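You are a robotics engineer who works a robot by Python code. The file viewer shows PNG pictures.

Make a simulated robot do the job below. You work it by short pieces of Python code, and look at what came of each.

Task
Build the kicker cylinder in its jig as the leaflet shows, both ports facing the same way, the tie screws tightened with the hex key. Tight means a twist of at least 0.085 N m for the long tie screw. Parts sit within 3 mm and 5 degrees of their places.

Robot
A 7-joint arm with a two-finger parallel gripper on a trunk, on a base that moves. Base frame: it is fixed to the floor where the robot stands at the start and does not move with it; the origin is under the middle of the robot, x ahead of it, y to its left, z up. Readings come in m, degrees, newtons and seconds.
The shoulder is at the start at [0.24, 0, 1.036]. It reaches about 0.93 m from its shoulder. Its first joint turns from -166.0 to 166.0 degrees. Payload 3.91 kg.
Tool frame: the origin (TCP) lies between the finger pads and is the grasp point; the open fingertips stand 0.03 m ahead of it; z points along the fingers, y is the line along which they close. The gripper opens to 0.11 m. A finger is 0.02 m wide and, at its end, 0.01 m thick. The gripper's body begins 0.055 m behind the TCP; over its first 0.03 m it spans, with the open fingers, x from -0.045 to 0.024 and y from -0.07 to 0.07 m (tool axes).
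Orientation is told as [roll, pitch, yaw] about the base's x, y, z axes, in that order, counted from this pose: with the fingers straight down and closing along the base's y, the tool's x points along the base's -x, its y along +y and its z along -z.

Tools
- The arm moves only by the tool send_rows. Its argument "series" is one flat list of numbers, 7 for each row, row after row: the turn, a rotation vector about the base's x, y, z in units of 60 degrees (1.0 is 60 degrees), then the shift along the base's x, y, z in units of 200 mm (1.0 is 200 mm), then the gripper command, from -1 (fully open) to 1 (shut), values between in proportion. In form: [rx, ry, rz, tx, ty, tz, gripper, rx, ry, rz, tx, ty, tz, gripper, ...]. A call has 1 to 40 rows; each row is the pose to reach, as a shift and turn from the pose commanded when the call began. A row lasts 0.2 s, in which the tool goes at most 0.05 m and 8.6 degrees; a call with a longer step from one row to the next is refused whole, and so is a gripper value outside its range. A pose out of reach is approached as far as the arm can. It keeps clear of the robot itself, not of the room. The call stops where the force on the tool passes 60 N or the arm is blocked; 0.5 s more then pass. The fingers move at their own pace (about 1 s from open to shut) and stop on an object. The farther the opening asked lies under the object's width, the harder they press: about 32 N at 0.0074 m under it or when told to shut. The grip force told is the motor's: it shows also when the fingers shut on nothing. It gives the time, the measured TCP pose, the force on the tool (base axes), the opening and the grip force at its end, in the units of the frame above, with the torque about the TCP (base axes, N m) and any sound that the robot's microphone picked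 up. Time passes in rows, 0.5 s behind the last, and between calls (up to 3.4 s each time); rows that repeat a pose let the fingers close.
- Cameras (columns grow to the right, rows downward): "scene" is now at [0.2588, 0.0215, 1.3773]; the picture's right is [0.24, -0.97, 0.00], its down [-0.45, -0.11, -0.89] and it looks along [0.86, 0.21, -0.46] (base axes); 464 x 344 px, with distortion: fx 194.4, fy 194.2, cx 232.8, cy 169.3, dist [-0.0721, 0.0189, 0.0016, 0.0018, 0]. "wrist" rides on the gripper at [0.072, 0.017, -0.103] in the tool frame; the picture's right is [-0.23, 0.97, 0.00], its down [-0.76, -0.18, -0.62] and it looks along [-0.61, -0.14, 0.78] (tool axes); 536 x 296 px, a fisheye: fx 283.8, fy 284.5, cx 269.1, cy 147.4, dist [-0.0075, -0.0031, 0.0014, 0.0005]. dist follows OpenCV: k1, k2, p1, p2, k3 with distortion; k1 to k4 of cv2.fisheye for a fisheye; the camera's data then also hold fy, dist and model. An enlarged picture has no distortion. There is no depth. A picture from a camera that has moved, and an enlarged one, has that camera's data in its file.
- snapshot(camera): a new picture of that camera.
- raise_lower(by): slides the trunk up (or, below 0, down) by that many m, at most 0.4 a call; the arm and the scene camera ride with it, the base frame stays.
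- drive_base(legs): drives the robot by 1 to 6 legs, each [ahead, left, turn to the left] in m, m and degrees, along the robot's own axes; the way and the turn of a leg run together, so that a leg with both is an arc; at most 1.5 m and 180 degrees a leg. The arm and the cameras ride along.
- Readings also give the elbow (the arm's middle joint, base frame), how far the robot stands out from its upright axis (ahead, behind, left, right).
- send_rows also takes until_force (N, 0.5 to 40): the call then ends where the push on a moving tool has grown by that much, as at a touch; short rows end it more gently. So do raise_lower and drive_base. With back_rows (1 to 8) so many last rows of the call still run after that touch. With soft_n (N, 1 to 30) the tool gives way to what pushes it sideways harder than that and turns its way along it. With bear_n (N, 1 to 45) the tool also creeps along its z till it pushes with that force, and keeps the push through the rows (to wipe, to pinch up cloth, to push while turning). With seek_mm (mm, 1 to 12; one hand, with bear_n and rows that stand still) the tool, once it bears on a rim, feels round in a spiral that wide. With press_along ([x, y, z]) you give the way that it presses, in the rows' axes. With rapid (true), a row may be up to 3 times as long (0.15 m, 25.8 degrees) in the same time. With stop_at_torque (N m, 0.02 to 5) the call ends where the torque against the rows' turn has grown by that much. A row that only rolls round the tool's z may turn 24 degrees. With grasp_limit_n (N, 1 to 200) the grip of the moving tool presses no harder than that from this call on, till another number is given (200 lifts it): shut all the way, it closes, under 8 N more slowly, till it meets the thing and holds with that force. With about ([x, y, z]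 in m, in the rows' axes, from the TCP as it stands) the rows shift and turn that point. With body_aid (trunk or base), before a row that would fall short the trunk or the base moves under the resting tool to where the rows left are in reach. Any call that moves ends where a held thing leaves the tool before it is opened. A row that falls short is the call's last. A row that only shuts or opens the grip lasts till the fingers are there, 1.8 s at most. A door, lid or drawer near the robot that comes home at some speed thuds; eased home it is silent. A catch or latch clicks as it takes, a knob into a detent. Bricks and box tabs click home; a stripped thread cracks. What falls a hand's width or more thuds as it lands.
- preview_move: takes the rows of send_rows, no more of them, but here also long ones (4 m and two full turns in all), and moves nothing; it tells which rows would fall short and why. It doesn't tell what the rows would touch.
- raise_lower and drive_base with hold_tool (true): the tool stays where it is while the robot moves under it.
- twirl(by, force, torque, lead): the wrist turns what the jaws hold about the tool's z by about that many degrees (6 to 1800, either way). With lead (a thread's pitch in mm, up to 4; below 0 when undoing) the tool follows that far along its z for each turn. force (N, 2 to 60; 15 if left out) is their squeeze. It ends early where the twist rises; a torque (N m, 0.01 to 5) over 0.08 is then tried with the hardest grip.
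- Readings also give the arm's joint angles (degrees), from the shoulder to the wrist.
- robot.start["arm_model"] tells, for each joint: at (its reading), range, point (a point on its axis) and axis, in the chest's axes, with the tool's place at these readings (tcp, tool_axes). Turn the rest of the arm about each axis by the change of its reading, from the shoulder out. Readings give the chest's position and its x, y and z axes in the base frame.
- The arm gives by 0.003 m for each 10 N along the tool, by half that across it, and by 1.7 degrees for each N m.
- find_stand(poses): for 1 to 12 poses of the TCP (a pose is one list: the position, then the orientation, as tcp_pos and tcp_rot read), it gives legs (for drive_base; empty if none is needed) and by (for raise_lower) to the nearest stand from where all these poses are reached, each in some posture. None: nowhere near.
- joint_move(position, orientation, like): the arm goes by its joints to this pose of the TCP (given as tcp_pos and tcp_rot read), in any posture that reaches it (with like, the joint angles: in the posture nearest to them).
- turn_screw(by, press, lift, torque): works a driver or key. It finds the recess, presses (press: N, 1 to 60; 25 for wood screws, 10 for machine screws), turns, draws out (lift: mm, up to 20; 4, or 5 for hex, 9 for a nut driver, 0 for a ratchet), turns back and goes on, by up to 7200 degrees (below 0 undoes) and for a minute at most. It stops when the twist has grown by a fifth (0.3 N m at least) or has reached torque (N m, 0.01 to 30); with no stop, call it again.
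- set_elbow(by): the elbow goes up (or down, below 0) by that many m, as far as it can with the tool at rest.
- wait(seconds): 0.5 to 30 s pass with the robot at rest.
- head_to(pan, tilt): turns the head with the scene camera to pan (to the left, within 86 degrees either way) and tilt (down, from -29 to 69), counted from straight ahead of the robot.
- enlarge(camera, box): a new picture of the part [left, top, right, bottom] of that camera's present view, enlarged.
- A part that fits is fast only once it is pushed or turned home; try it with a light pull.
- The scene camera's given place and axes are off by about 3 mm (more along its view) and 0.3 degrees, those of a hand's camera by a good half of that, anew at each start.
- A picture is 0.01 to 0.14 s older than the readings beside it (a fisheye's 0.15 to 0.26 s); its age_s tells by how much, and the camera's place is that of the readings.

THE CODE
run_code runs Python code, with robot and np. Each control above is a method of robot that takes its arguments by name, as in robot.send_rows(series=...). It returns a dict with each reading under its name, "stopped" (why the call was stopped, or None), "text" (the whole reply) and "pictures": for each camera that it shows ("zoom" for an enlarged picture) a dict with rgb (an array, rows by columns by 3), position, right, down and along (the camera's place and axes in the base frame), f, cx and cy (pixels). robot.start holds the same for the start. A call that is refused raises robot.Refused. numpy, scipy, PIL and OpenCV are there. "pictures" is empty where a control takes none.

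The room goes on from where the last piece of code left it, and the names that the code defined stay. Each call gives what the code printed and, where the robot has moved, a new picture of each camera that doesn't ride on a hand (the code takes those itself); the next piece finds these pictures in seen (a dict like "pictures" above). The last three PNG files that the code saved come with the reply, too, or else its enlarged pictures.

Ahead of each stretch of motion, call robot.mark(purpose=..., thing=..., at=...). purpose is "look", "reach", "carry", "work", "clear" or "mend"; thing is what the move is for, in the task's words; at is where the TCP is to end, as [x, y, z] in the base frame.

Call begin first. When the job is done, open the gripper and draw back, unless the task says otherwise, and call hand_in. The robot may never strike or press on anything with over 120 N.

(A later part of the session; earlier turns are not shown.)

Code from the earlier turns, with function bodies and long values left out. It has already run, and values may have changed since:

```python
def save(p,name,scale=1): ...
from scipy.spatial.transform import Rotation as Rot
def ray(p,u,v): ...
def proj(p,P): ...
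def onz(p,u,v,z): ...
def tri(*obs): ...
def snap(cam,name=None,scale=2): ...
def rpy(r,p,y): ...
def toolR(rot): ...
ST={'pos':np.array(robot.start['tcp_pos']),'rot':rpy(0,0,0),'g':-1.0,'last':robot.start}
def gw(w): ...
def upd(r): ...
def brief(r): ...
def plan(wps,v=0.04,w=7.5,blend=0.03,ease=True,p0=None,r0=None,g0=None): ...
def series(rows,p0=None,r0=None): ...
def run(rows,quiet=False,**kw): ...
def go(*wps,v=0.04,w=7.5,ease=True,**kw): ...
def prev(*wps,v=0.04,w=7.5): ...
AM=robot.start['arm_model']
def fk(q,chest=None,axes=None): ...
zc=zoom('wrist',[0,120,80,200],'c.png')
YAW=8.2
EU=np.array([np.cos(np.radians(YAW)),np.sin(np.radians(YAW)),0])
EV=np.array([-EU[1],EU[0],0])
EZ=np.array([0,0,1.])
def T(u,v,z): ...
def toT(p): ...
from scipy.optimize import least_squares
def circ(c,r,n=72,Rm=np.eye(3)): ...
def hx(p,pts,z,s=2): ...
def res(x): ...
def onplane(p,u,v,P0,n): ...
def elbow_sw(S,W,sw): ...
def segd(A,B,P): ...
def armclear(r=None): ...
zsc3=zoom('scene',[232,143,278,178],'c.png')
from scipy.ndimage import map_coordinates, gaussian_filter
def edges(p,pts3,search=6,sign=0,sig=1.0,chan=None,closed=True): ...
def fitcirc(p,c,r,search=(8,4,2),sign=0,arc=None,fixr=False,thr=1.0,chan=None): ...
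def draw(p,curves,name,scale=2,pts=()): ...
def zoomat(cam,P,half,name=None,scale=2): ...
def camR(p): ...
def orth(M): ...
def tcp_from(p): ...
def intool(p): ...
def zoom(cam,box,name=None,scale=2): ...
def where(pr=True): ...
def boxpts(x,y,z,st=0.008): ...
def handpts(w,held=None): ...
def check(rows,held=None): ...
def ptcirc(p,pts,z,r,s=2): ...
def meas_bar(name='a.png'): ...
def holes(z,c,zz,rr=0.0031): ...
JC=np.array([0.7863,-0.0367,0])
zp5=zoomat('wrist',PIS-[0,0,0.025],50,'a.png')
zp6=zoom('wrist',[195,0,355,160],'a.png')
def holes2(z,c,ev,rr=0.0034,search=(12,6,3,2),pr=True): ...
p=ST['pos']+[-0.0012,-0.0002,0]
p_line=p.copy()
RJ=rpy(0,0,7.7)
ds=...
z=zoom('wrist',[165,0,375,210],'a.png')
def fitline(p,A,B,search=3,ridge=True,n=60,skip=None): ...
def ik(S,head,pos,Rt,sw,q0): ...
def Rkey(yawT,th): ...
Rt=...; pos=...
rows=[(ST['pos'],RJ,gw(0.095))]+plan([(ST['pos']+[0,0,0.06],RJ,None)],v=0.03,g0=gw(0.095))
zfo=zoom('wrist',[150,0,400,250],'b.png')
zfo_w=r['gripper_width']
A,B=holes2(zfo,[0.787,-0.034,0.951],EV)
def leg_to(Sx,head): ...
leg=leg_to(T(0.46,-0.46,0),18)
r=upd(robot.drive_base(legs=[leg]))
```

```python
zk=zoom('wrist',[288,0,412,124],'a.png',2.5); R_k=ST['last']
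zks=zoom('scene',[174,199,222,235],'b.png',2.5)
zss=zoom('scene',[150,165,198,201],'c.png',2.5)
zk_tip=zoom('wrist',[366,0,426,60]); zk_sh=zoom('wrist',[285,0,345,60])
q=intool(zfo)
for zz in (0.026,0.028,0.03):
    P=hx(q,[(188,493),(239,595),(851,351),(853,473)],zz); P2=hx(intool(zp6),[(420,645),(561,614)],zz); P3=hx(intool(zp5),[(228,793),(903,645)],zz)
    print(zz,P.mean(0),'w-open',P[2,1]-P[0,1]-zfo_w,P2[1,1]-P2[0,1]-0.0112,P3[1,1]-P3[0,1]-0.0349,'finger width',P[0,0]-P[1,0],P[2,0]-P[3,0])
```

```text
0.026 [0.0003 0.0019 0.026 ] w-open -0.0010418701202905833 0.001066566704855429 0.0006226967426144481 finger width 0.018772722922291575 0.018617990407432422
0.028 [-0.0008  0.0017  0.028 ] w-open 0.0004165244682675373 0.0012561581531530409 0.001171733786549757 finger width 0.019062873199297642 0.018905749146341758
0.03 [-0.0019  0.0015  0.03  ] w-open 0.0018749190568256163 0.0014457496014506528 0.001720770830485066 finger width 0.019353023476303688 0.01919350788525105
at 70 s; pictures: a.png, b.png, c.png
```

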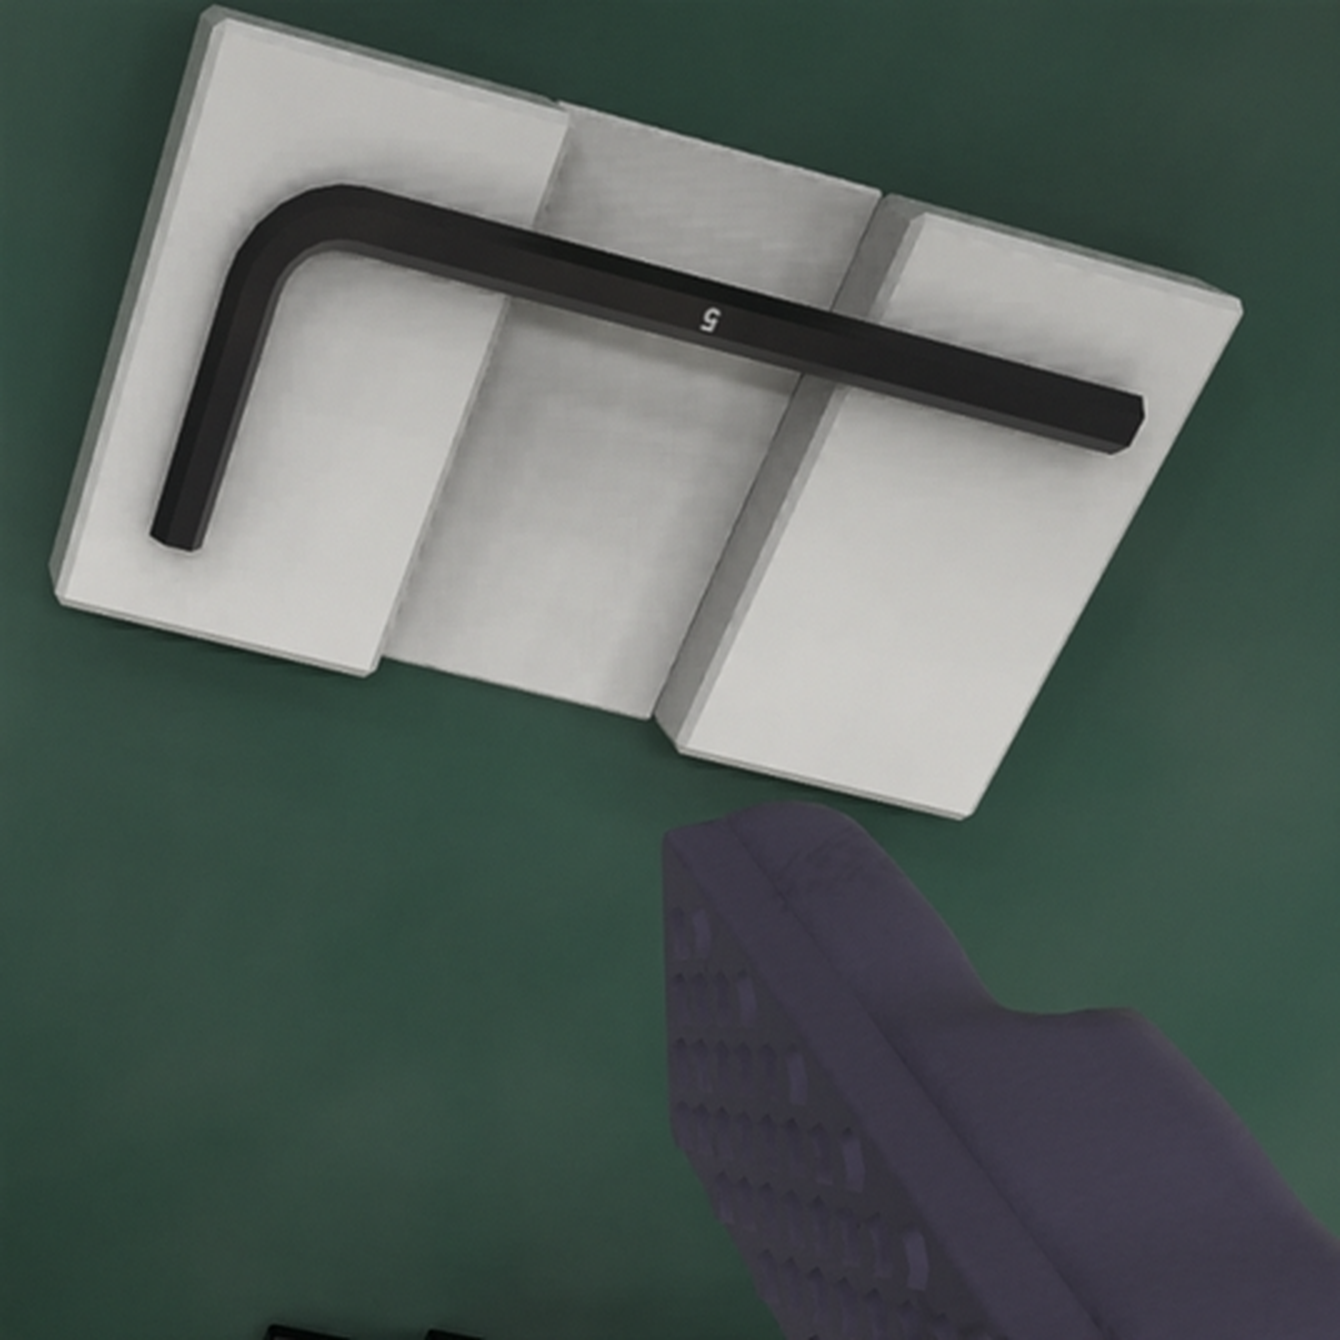

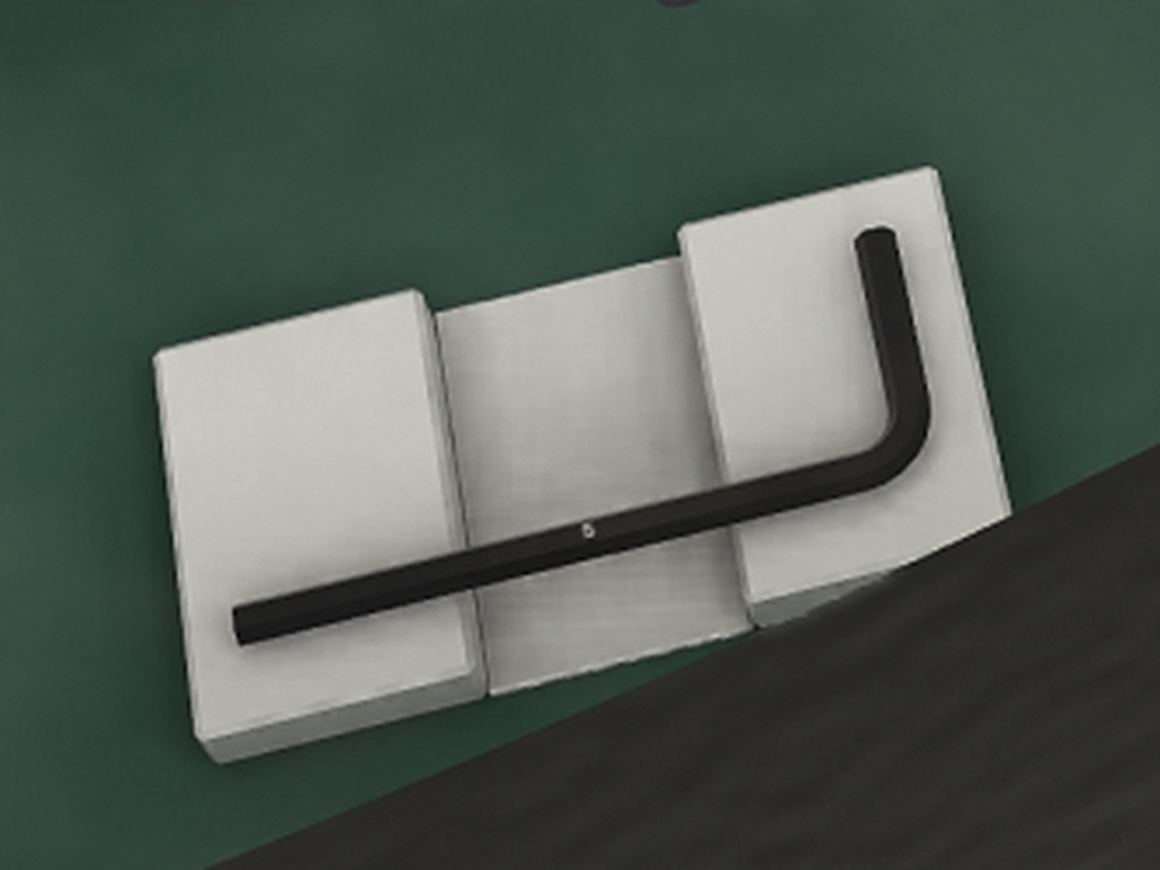

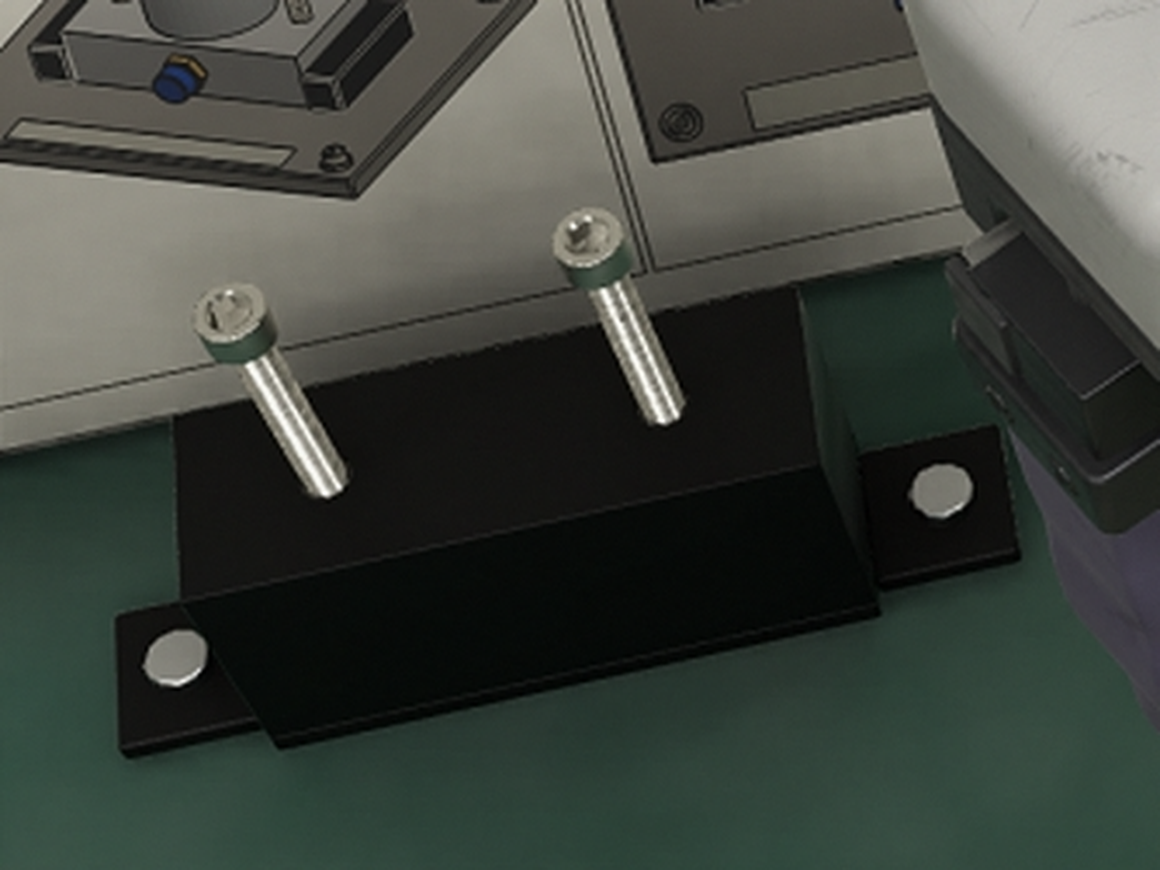

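```python
def px(u,v,s): return (u+.5)/s-.5,(v+.5)/s-.5
SL,e=tri((zss,*px(229,314,2.5)),(zsc3,*px(416,202,2)),(zc,*px(408,665,2))); print(SL,e)
SR,e=tri((zss,*px(588,238,2.5)),(zsc3,*px(630,88,2)),(zc,*px(235,703,2))); print(SR,e)
print(tri((zss,*px(326,481,2.5)),(zsc3,*px(397,356,2)),(zc,*px(584,533,2))),tri((zss,*px(663,409,2.5)),(zsc3,*px(601,246,2)),(zc,*px(423,568,2))))
SLn=hx(zss,[(229,314)],0.94,2.5)[0]; SRn=hx(zss,[(588,238)],0.94,2.5)[0]; print(SLn,SRn)
AX=np.array([-0.0014,0.0016,-0.001])
RS=rpy(0,0,38)
tgt=np.array([*SLn[:2],0.987])-toolR(RS)@np.array([AX[0],AX[1],0])*0.5
robot.mark(purpose='reach',thing='tie screw',at=[tgt[0],tgt[1],0.962])
rows=plan([(tgt+[0,0,0.008],RS,gw(0.03)),(tgt,RS,gw(0.03),0.02)],v=0.04); check(rows)
r=run(rows); where()
z=zoomat('wrist',SLn-[0,0,0.015],42,'a.png'); zs=zoomat('scene',SLn-[0,0,0.015],22,'b.png')
```

```text
[ 0.8848 -0.2195  0.9372] [0.0011598049925352074, 0.00024749919198437846, 0.0010623044727305206]
[ 0.8918 -0.2671  0.9374] [0.0014250347406124626, 0.0002354614834129594, 0.0014249334575290045]
(array([ 0.885 , -0.2195,  0.8931]), [0.0016248686745207867, 0.0004884851574537155, 0.0020238090246280857]) (array([ 0.8917, -0.2669,  0.8931]), [0.0017746630266685139, 0.0005681970746114495, 0.0022312014370711557])
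[ 0.8814 -0.2208  0.94  ] [ 0.8882 -0.268   0.94  ]
8 rows; clearances {'leaflet': 0.073, 'barrel': 0.144}
stopped: None | time_s=71.8 tcp_pos=[0.8826, -0.2222, 0.9865] tcp_rot=[0.1, 0.3, 38.1] wrist_force=[0.8, 0.4, -0.1] ft_torque=[0.0, -0.01, 0.05] gripper_width=0.0314 grasp_force=0.1 joint angles=[-68.5, 101.4, 91.0, 124.0, 80.8, 83.0, 105.3] elbow=[0.5757, -0.0346, 1.231]
   extra: {"joints allow a turn about the tool's z of": [60.0, -280.0], 'stops so far': 1}
true tcp [ 0.8829 -0.2214  0.9854] table [ 0.8423 -0.345   0.9854] rot [ 0.2531  0.1808 38.2017] | cmd [ 0.8814 -0.2218  0.987 ] [ 0.  0. 38.]
at 72 s; pictures: scene, a.png, b.png
```

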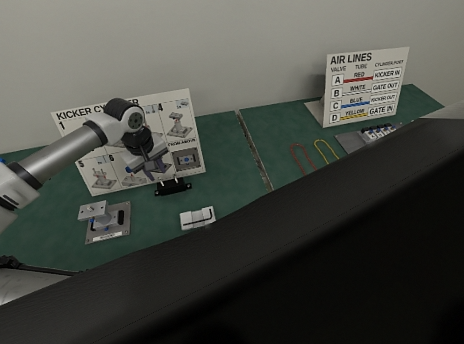

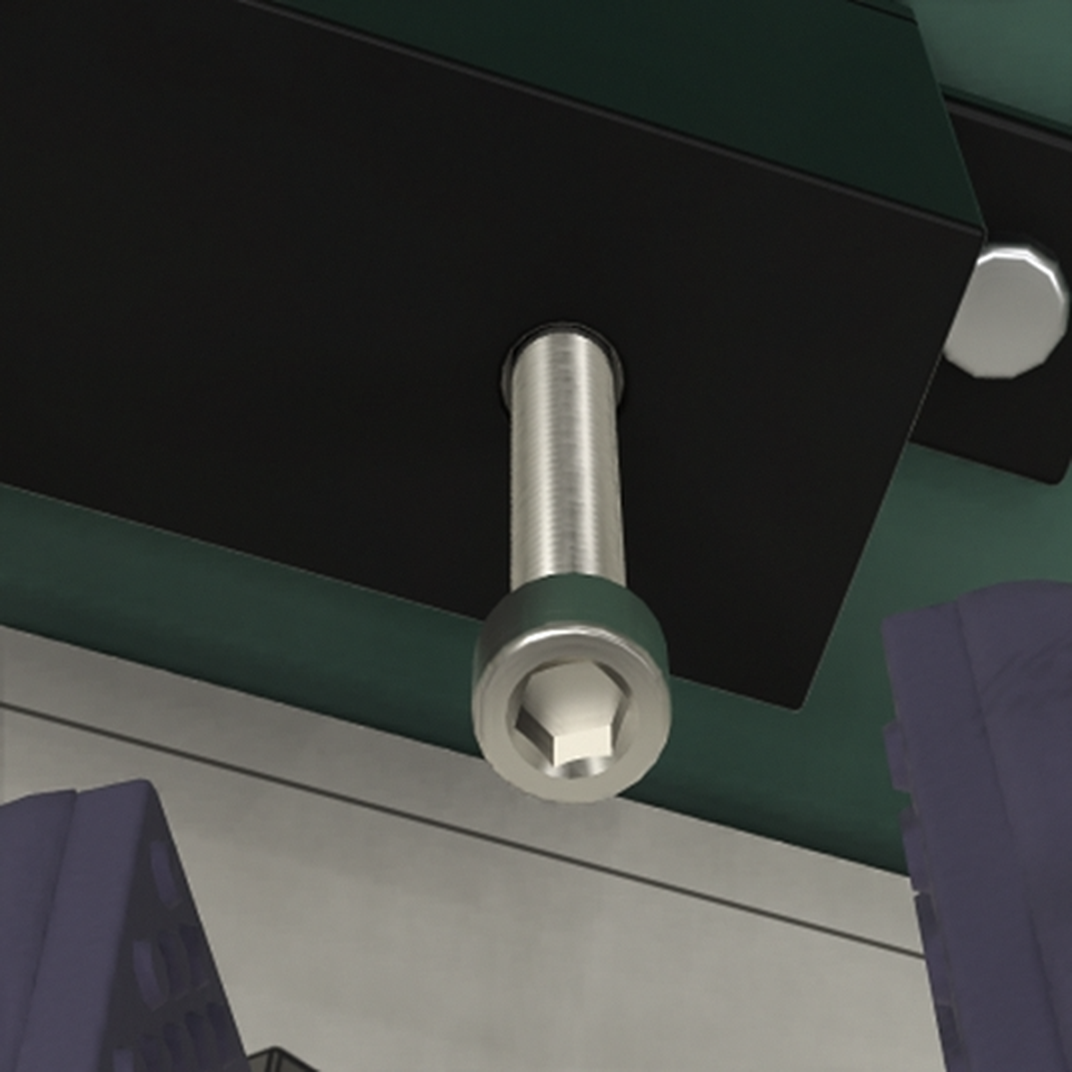

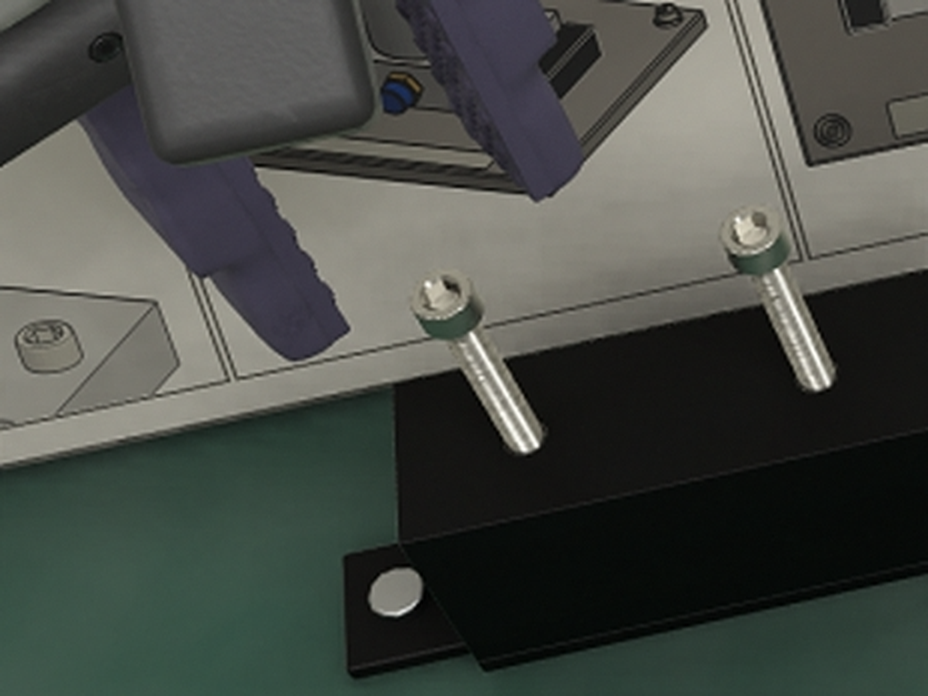

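```python
pos,Rt=z['base']
c0=hx(z,[(572,712)],0.9385)[0]
def headfit(z,c0,az,search=(5,3,2),chan=(1,-0.6,0.3),half=95):
    o=fitcirc(z,c0,0.005,sign=1,search=search,arc=(az-half,az+half),chan=chan,thr=0.5); return o
for zz in (0.937,0.9385,0.94):
    o=headfit(z,hx(z,[(572,712)],zz)[0],25); print(o,Rt.T@(o[0]-pos))
zR=zoomat('wrist',SRn,42,'a.png')
print(hx(z,[(563,382)],0.893)[0],hx(z,[(563,382)],0.894)[0])
```

```text
(array([ 0.883, -0.218,  0.937]), 0.004967098043843444, 3.053384429966156e-05, 39) [-0.0023  0.0023  0.0484]
(array([ 0.8823, -0.2184,  0.9385]), 0.004916557530304761, 3.0496433783603304e-05, 39) [-0.0016  0.0025  0.0469]
(array([ 0.8817, -0.2187,  0.94  ]), 0.0048680294027923865, 2.9897129226332843e-05, 39) [-0.0008  0.0026  0.0454]
[ 0.8829 -0.2179  0.893 ] [ 0.8826 -0.2181  0.894 ]
at 72 s; pictures: a.png
```

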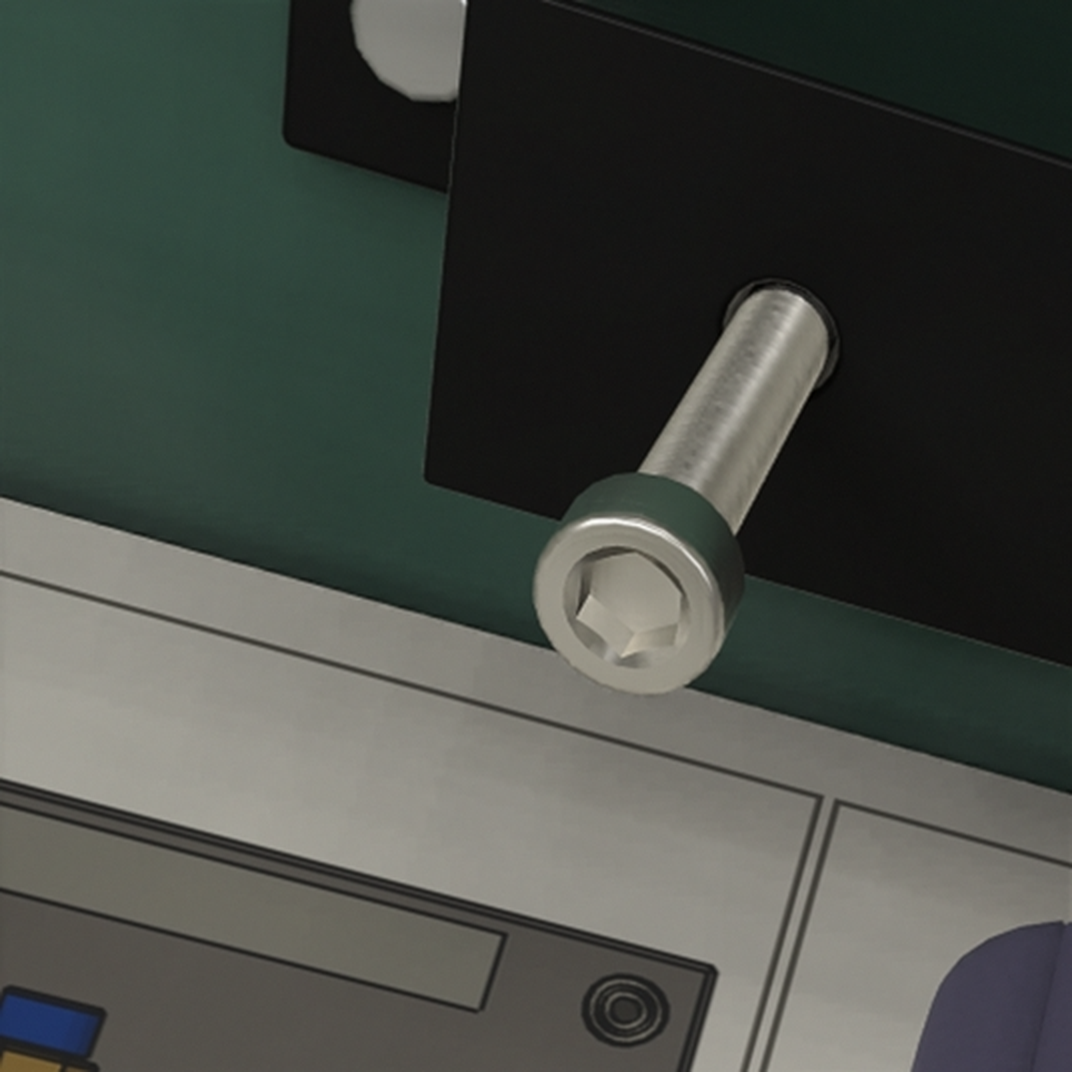

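```python
print('R head',hx(zR,[(628,607)],0.9375)[0], 'L',hx(z,[(572,714)],0.9375)[0]); dLR=hx(zR,[(628,607)],0.9375)[0]-hx(z,[(572,714)],0.9375)[0]
SG=ST['pos']+toolR(RS)@np.array([-0.0006,0.0008,0.027])
r=go((SG,RS,gw(0.022)),v=0.016); where()
z=zoom('wrist',[225,45,315,135]); q=intool(z); print(headfit(q,[-0.0014,0.0016,0.021],193,search=(10,5,2)))
r=run([(SG,RS,1.0)]); where()
z=zoom('wrist',[225,45,315,135],'b.png')
```

```text
R head [ 0.8896 -0.266   0.9375] L [ 0.8828 -0.2181  0.9375]
stopped: None | time_s=73.1 tcp_pos=[0.8803, -0.2201, 0.9588] tcp_rot=[0.1, 0.3, 38.1] wrist_force=[0.1, -0.3, -0.5] ft_torque=[-0.02, 0.01, -0.01] gripper_width=0.0228 grasp_force=0.1 joint angles=[-68.2, 99.7, 94.5, 124.2, 84.2, 81.1, 105.1] elbow=[0.5773, -0.0363, 1.2187]
   extra: {"joints allow a turn about the tool's z of": [60.0, -280.0], 'stops so far': 1}
true tcp [ 0.8816 -0.2206  0.9592] table [ 0.8411 -0.3441  0.9592] rot [ 0.3129  0.3525 38.1962] | cmd [ 0.8814 -0.2208  0.96  ] [ 0.  0. 38.]
(array([-0.0012,  0.0006,  0.021 ]), 0.00462997457695744, 2.751089635690939e-05, 38)
stopped: None | time_s=74.1 tcp_pos=[0.8804, -0.22, 0.9588] tcp_rot=[0.1, 0.3, 38.1] wrist_force=[0.6, 0.2, 0.2] ft_torque=[0.02, 0.01, -0.01] gripper_width=0.0088 grasp_force=32.3 joint angles=[-68.2, 99.6, 94.5, 124.2, 84.2, 81.1, 105.1] elbow=[0.5773, -0.0363, 1.2187]
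   extra: {'mean force': [-0.08, 0.12, 0.18], "joints allow a turn about the tool's z of": [60.0, -280.0], 'stops so far': 1}
true tcp [ 0.8816 -0.2206  0.9591] table [ 0.8412 -0.3441  0.9591] rot [ 0.3121  0.3578 38.192 ] | cmd [ 0.8814 -0.2208  0.96  ] [ 0.  0. 38.]
at 74 s; pictures: scene, b.png
```

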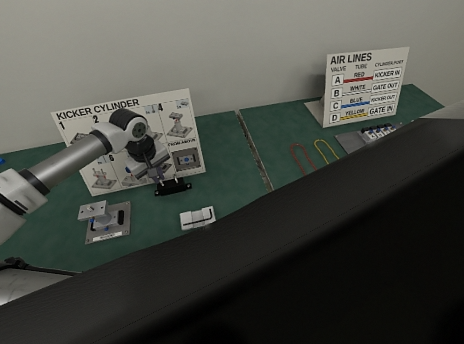

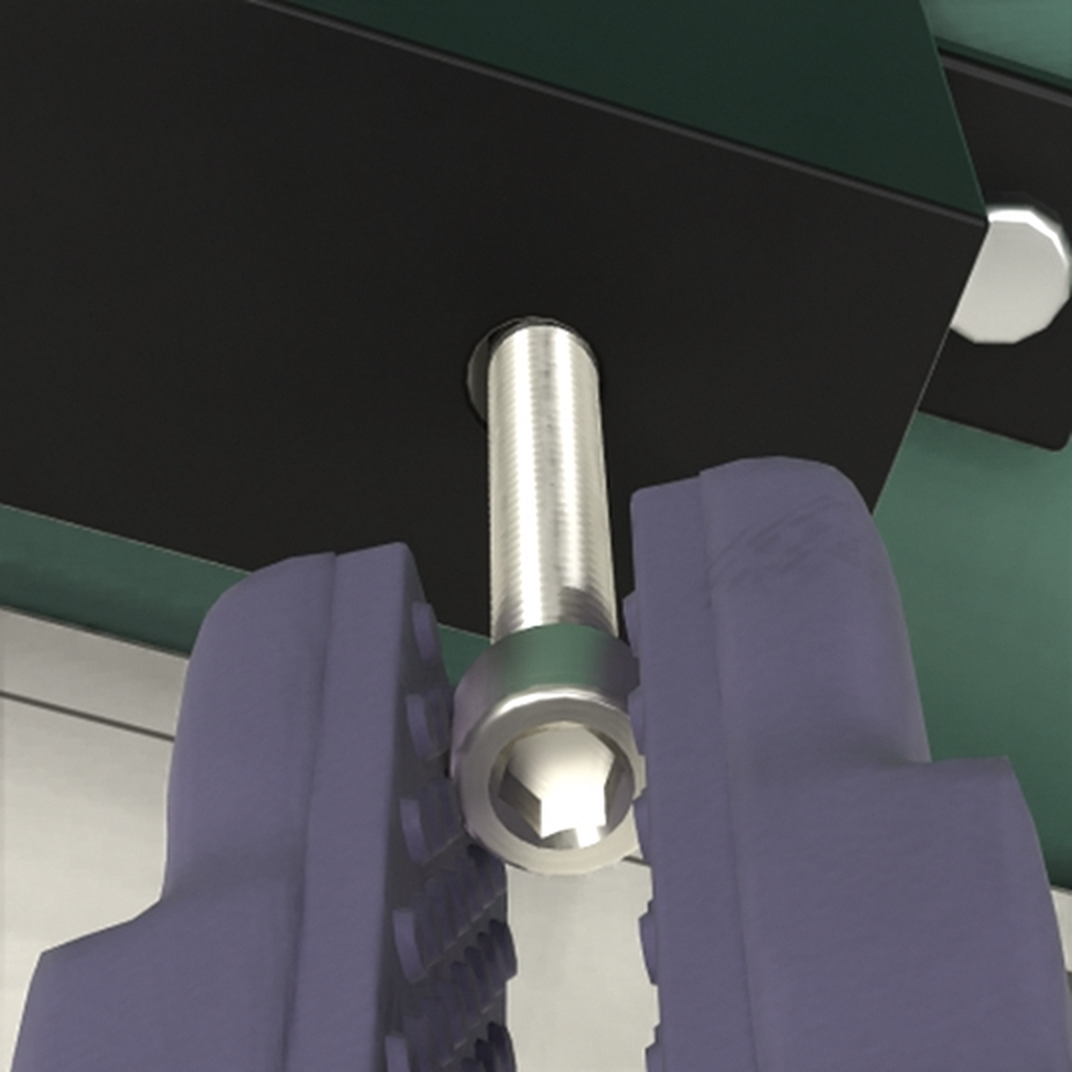

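```python
HL=np.array([0.786,-0.0345,0.951])+0.029*EV; HR=HL-0.058*EV
RH=rpy(0,0,98)
def over(H,rot,zt): 
    t=np.array([H[0],H[1],zt])-toolR(rot)@np.array([AX[0],AX[1],0]); return t
rows=plan([(SG+[0,0,0.07],RS,None,0.02),(SG+[-0.02,0.04,0.125],rpy(0,0,53),None),(over(HL,RH,1.1),RH,None),(over(HL,RH,1.075),RH,None,0.018)],v=0.04)
check(rows,boxpts((-.003,.003),(-.003,.003),(0.02,0.112),0.004)); print([np.round(p-SG,4) for p,_,_ in rows[:6]])
robot.mark(purpose='carry',thing='tie screw',at=list(over(HL,RH,0.984)))
r=run(rows); pos,Rt=where()
z=zoomat('wrist',pos+Rt@[0,0.0016,0.07],62,'a.png'); zs=zoomat('scene',HL+[0,0,0.012],26,'b.png')
```

```text
15 rows; clearances {'leaflet': 0.048, 'barrel': 0.013}
[array([0.    , 0.    , 0.0055]), array([0.    , 0.    , 0.0197]), array([0.    , 0.    , 0.0396]), array([-0.0008,  0.0015,  0.06  ]), array([-0.0056,  0.0112,  0.0834]), array([-0.0148,  0.0298,  0.1082])]
stopped: None | time_s=77.6 tcp_pos=[0.7824, -0.0067, 1.0757] tcp_rot=[-0.1, -0.2, 97.8] wrist_force=[-0.3, 0.7, 0.8] ft_torque=[0.0, -0.02, 0.01] gripper_width=0.0088 grasp_force=31.9 joint angles=[-93.7, 108.3, 84.8, 108.8, 71.2, 88.8, 84.7] elbow=[0.4257, -0.0579, 1.2777]
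   extra: {"joints allow a turn about the tool's z of": [90.0, -40.0], 'stops so far': 1}
true tcp [ 0.7841 -0.007   1.0753] table [ 0.775  -0.1188  1.0753] rot [-0.064  -0.2689 97.8701] | cmd [ 0.7836 -0.007   1.075 ] [ 0.  0. 98.]
at 78 s; pictures: scene, a.png, b.png
```

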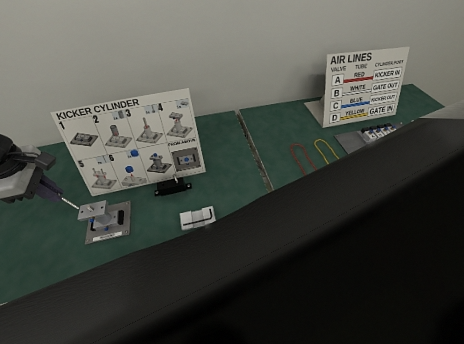

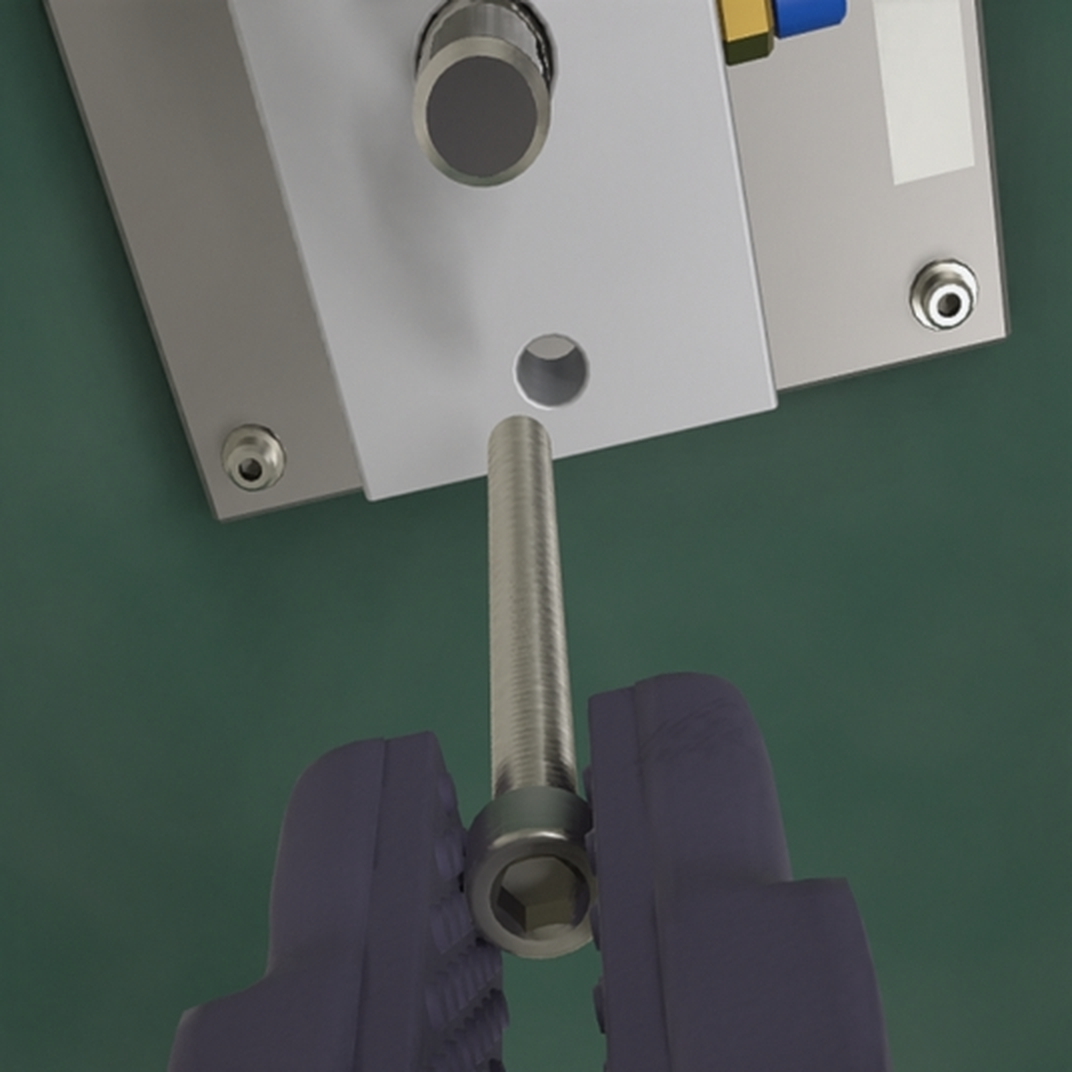

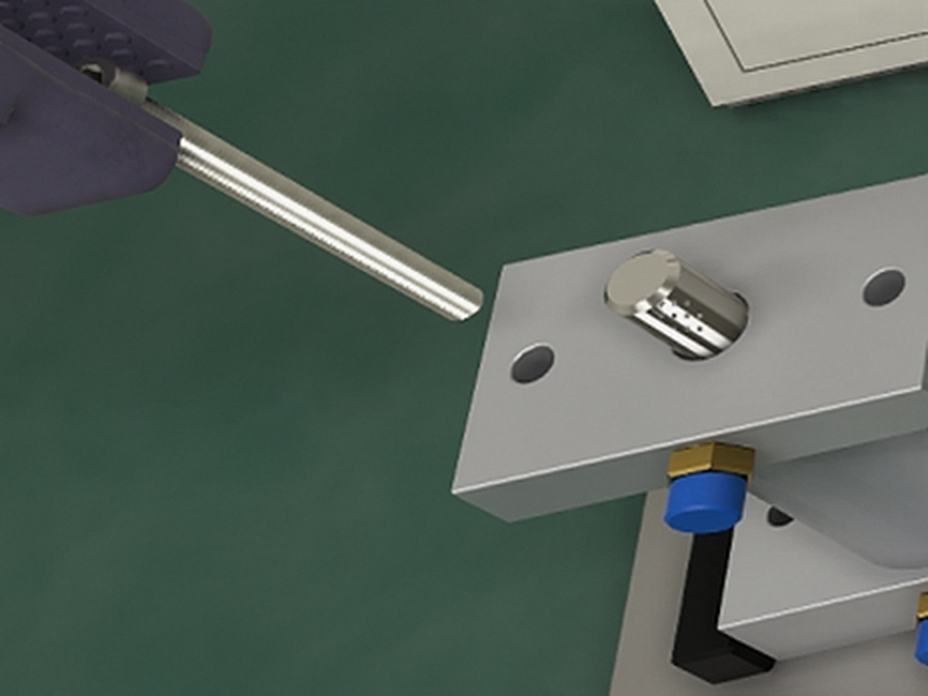

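```python
def shifted(p,d): q=dict(p); q['position']=p['position']+d; return q
def cylplane(p,A,B,r,search=(10,4,2),chan=(1,0,0),t0=0.0,t1=1.0,sign=1):
    """plane through the camera and a cylinder's axis, from both silhouette edges"""
    o=p['position']; A=np.array(A,float);B=np.array(B,float); t=np.linspace(t0,t1,40)
    for s in search:
        n=np.cross(A-o,B-o); n/=np.linalg.norm(n); ns=[]
        for sg in (1,-1):
            P=A+t[:,None]*(B-A)+sg*r*n; q=proj(p,P); c=proj(p,A+t[:,None]*(B-A)); d=q[-1]-q[0]; out=np.sign(np.array([d[1],-d[0]])@(q-c).mean(0))
            e,st=edges(p,P,s,sign*out,chan=chan,closed=False); D=np.array([ray(p,u,v)[1] for u,v in e[st>0.5]])
            for _ in range(3):
                m=np.linalg.svd(D)[2][-1]; rs=np.abs(D@m); D=D[rs<=max(2.5*np.median(rs),1e-5)]
            ns.append(m*np.sign(m@n))
        n=ns[0]+ns[1]; n/=np.linalg.norm(n); A=A-n*((A-o)@n); B=B-n*((B-o)@n)
    return n,A,B,[abs(float((X-o)@ns[0])) for X in (A,B)]
def plate_ref(guess):
    zw_=zoomat('wrist',guess,62); A,B=holes2(zw_,guess,EV)
    zs_=zoomat('scene',guess,22); return zw_,A,B
zh=zoomat('wrist',HL+[0,0,0.008],30)
for zz in (0.950,0.951,0.952):
    h=fitcirc(zh,hx(z,[(552,371)],zz)[0],0.0034,sign=-1,search=(6,3,2)); c=hx(z,[(368,499),(777,407)],zz); print(h,np.linalg.norm(c[0]-c[1]))
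Hw=fitcirc(zh,hx(z,[(552,371)],0.9515)[0],0.0034,sign=-1,search=(6,3,2))[0]
Hs=fitcirc(zs,hx(zs,[(532,363)],0.9515)[0],0.0034,sign=-1,search=(3,2))[0]; print('wrist',Hw,'scene',Hs)
zs2=shifted(zs,Hw-Hs)
top=pos+Rt@[-0.0014,0.0016,0.021]; tip=pos+Rt@[-0.0014,0.0005,0.107]
n1,A1,B1,r1=cylplane(z,top,tip,0.003,t0=0.3,t1=0.85); n2,A2,B2,r2=cylplane(zs2,top,tip,0.003,t0=0.25,t1=0.95); print(r1,r2)
d=np.cross(n1,n2); d/=np.linalg.norm(d); d*=-np.sign(d[2]); print('axis',d,'in tool',Rt.T@d)
def axis_at(zv): return np.linalg.solve(np.array([n1,n2,EZ]),[n1@z['position'],n2@zs2['position'],zv])
for zv in (top[2],tip[2]): print(axis_at(zv),Rt.T@(axis_at(zv)-pos))
draw(z,[circ(axis_at(zv),0.003,24) for zv in (tip[2]+0.0008,tip[2]-0.004)]+[circ(axis_at(top[2]),0.005)],'a.png')
draw(zs2,[circ(axis_at(zv),0.003,24) for zv in (tip[2]+0.0008,tip[2]-0.004)]+[circ(axis_at(top[2]),0.005)],'b.png',3)
```

```text
(array([ 0.7805, -0.0058,  0.95  ]), 0.00366423137308857, 3.1804978502818345e-05, 72) 0.044146325311168196
(array([ 0.7805, -0.0061,  0.951 ]), 0.0036488015365785716, 3.4240689157702744e-05, 72) 0.04395295551129451
(array([ 0.7805, -0.0064,  0.952 ]), 0.00363256535068102, 3.177485789626535e-05, 72) 0.04375958571142072
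wrist [ 0.7805 -0.0063  0.9515] scene [ 0.7826 -0.0083  0.9515]
[0.003032773524293522, 0.0030231150652062803] [0.003031679674167346, 0.0030366555571663205]
axis [ 0.0163  0.0067 -0.9998] in tool [ 0.0003 -0.016   0.9999]
[ 0.7825 -0.0064  1.0543] [-0.0008  0.0014  0.021 ]
[ 0.7839 -0.0058  0.9683] [-0.0007  0.0001  0.107 ]
at 78 s; pictures: a.png, b.png
```

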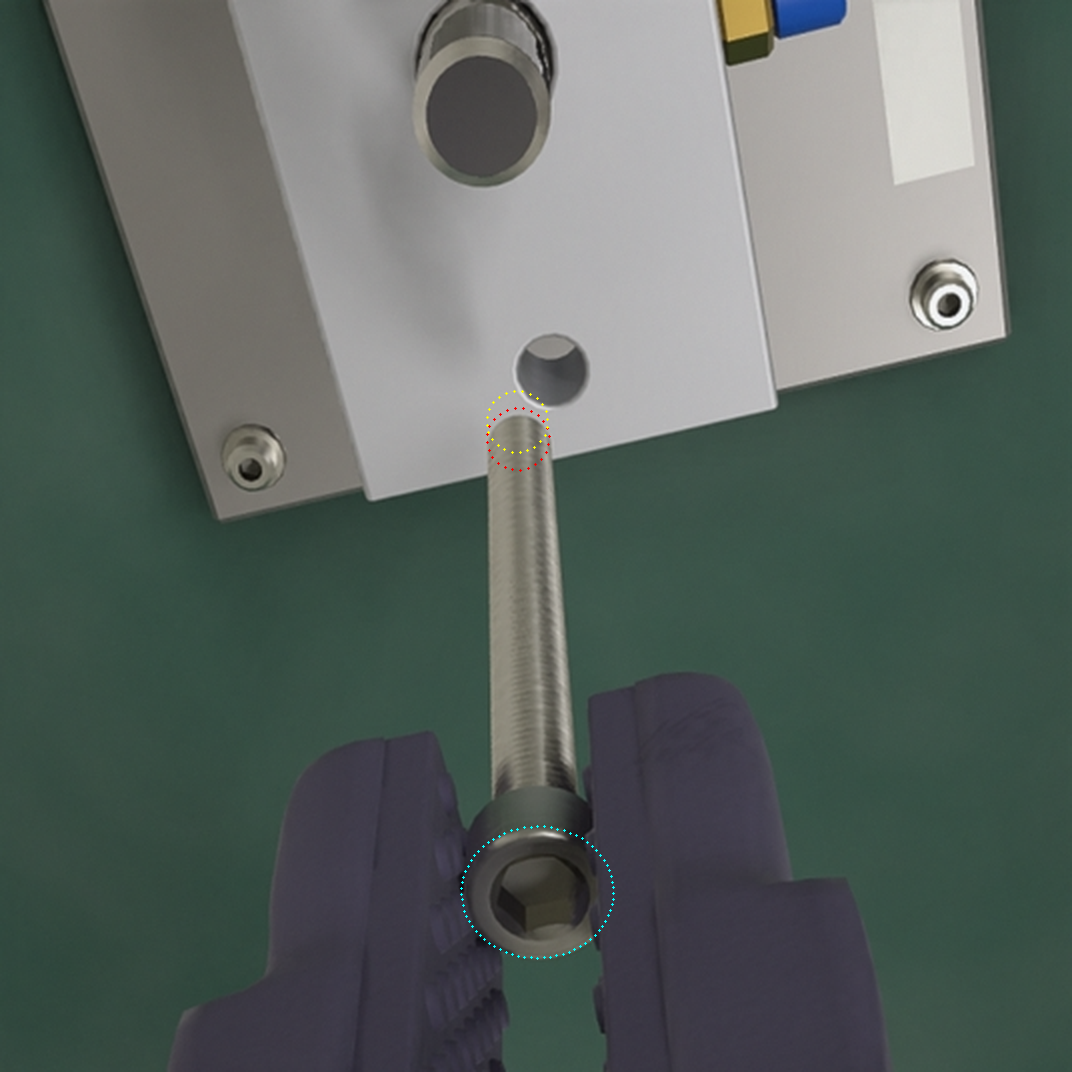

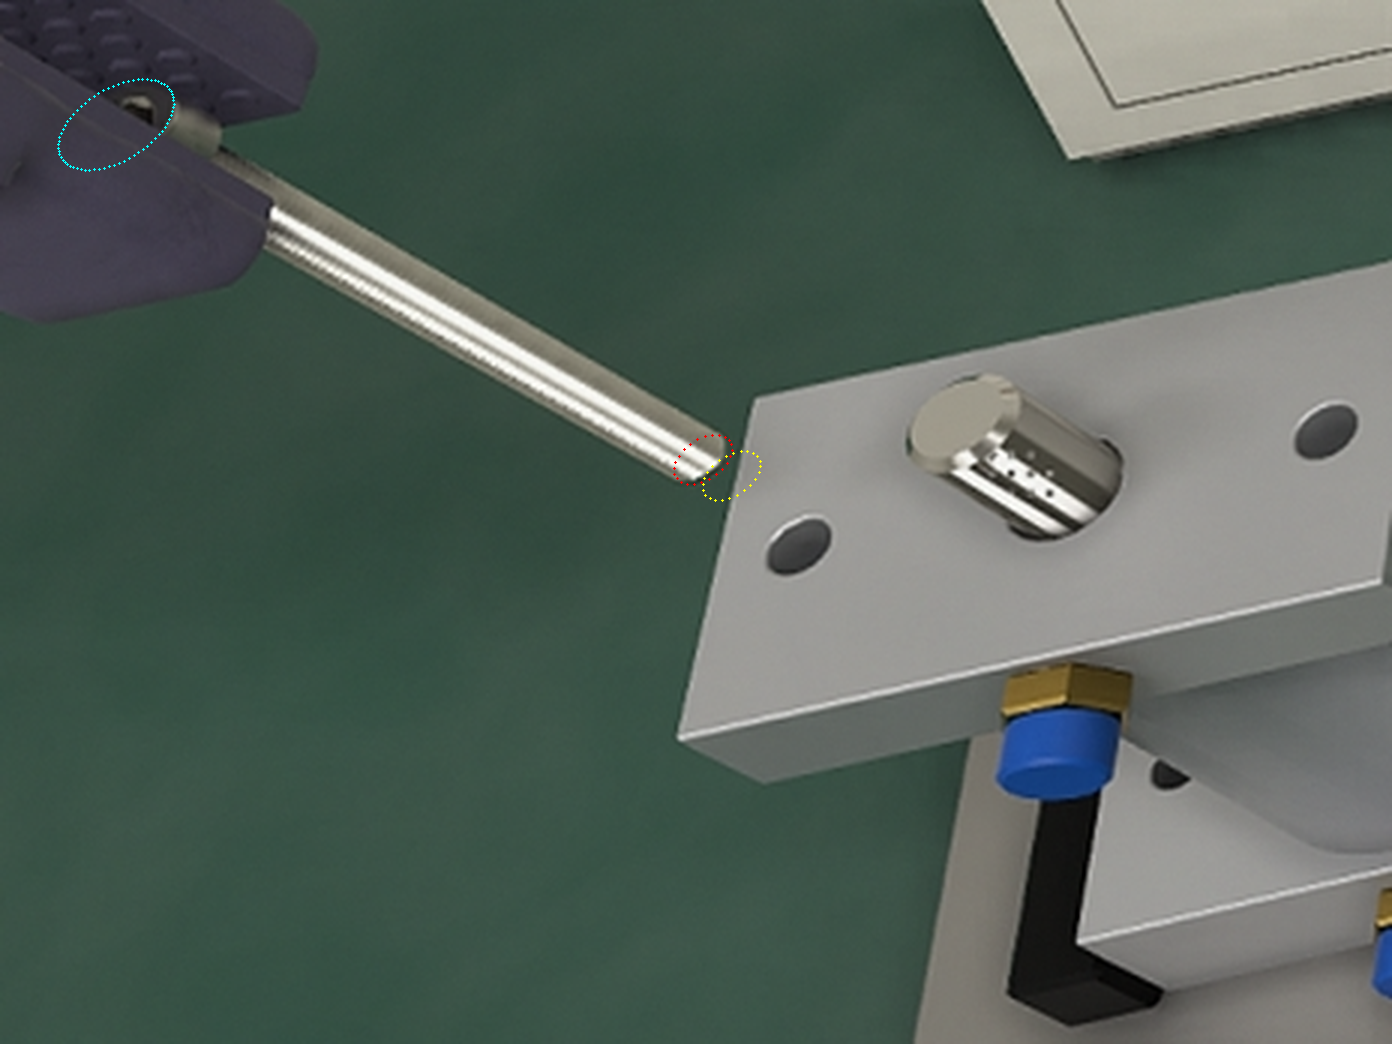

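```python
def relmove(pt,new,dR,pos):
    """command so that the tool-fixed point pt (measured with tcp reading pos) goes to new, turning by dR"""
    arm=pt-pos
    return ST['pos']+(new-dR.apply(arm))-pos, dR*ST['rot']
def screwmeas(Hguess,t1w=0.85,t1s=0.95,t0s=0.25,tiptool=(-0.0008,0.0002,0.106),zpl=0.9515,hs=(12,6,3,2),arc=None):
    global z,zs,zs2,pos,Rt,n1,n2,Hw,Hs,d
    pos,Rt=where()
    z=zoomat('wrist',pos+Rt@[0,0.0016,0.07],56); zs=zoomat('scene',Hguess+[0,0,0.008],26)
    Hw=fitcirc(z,[*Hguess[:2],zpl],0.0035,sign=-1,search=hs,fixr=True,arc=arc)[0]
    Hs=HS_[0] if Hguess[1]>-0.03 else HS_[1]
    zs2=shifted(zs,Hw-fitcirc(zs,[*Hs[:2],zpl],0.0035,sign=-1,search=(8,4,2),fixr=True)[0])
    top=pos+Rt@[-0.001,0.0014,0.021]; tip=pos+Rt@np.array(tiptool)
    n1,_,_,r1=cylplane(z,top,tip,0.003,t0=0.3,t1=t1w); n2,_,_,r2=cylplane(zs2,top,tip,0.003,t0=t0s,t1=t1s)
    d=np.cross(n1,n2); d/=np.linalg.norm(d); d*=-np.sign(d[2]); tp=axis_at(tip[2])
    print('hole',Hw,'tip',tp,'axis',d,'tool tip',Rt.T@(tp-pos),'radii',np.round(r1+r2,4),'scene shift',zs2['position']-zs['position'])
    draw(z,[circ(tp+[0,0,0.001],0.003,24),circ(Hw,0.0035,24)],'a.png'); draw(zs2,[circ(tp+[0,0,0.001],0.003,24),circ(Hw,0.0035,24)],'b.png',3)
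    return tp
HS_=[Hs.copy(),fitcirc(zs,hx(zs,[(884,287)],0.9515)[0],0.0034,sign=-1,search=(3,2))[0]]; print(HS_,np.linalg.norm(HS_[0]-HS_[1]))
print('lower hole (scene)',ptcirc(zs,[(767,515),(771,523),(780,526),(789,523),(793,517),(770,509)],0.8775,0.0031))
dR=Rot.from_rotvec([-0.004,0.014,0]); tp=axis_at(0.969)
P,Rn=relmove(tp,Hw+[0,0,0.004],dR,pos); HLw=Hw.copy()
r=go((P,Rn,None),v=0.01)
tp=screwmeas(HLw,t1w=0.7,t1s=0.85)
```

```text
[array([ 0.7826, -0.0083,  0.9515]), array([ 0.7904, -0.0656,  0.9515])] 0.05774723323749485
lower hole (scene) [ 0.783  -0.0082  0.8775]
stopped: None | time_s=78.7 tcp_pos=[0.7813, -0.0067, 1.0608] tcp_rot=[1.0, 0.2, 97.7] wrist_force=[0.6, 0.4, -0.5] ft_torque=[0.02, -0.02, 0.03] gripper_width=0.0088 grasp_force=31.5 joint angles=[-93.2, 107.5, 86.5, 108.9, 72.1, 88.6, 84.6] elbow=[0.4254, -0.0552, 1.2704]
   extra: {"joints allow a turn about the tool's z of": [90.0, -40.0], 'stops so far': 1}
true tcp [ 0.7827 -0.0074  1.0598] table [ 0.7736 -0.1189  1.0598] rot [ 1.1584  0.0861 97.8633] | cmd [ 0.7817 -0.007   1.0615] [ 0.8262  0.1153 98.0008]
hole [ 0.7801 -0.0059  0.9515] tip [ 0.7804 -0.0064  0.9538] axis [-0.0039 -0.0048 -1.    ] tool tip [-0.0014 -0.      0.106 ] radii [0.003 0.003 0.003 0.003] scene shift [-0.0026  0.0025  0.    ]
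at 79 s; pictures: scene, a.png, b.png
```

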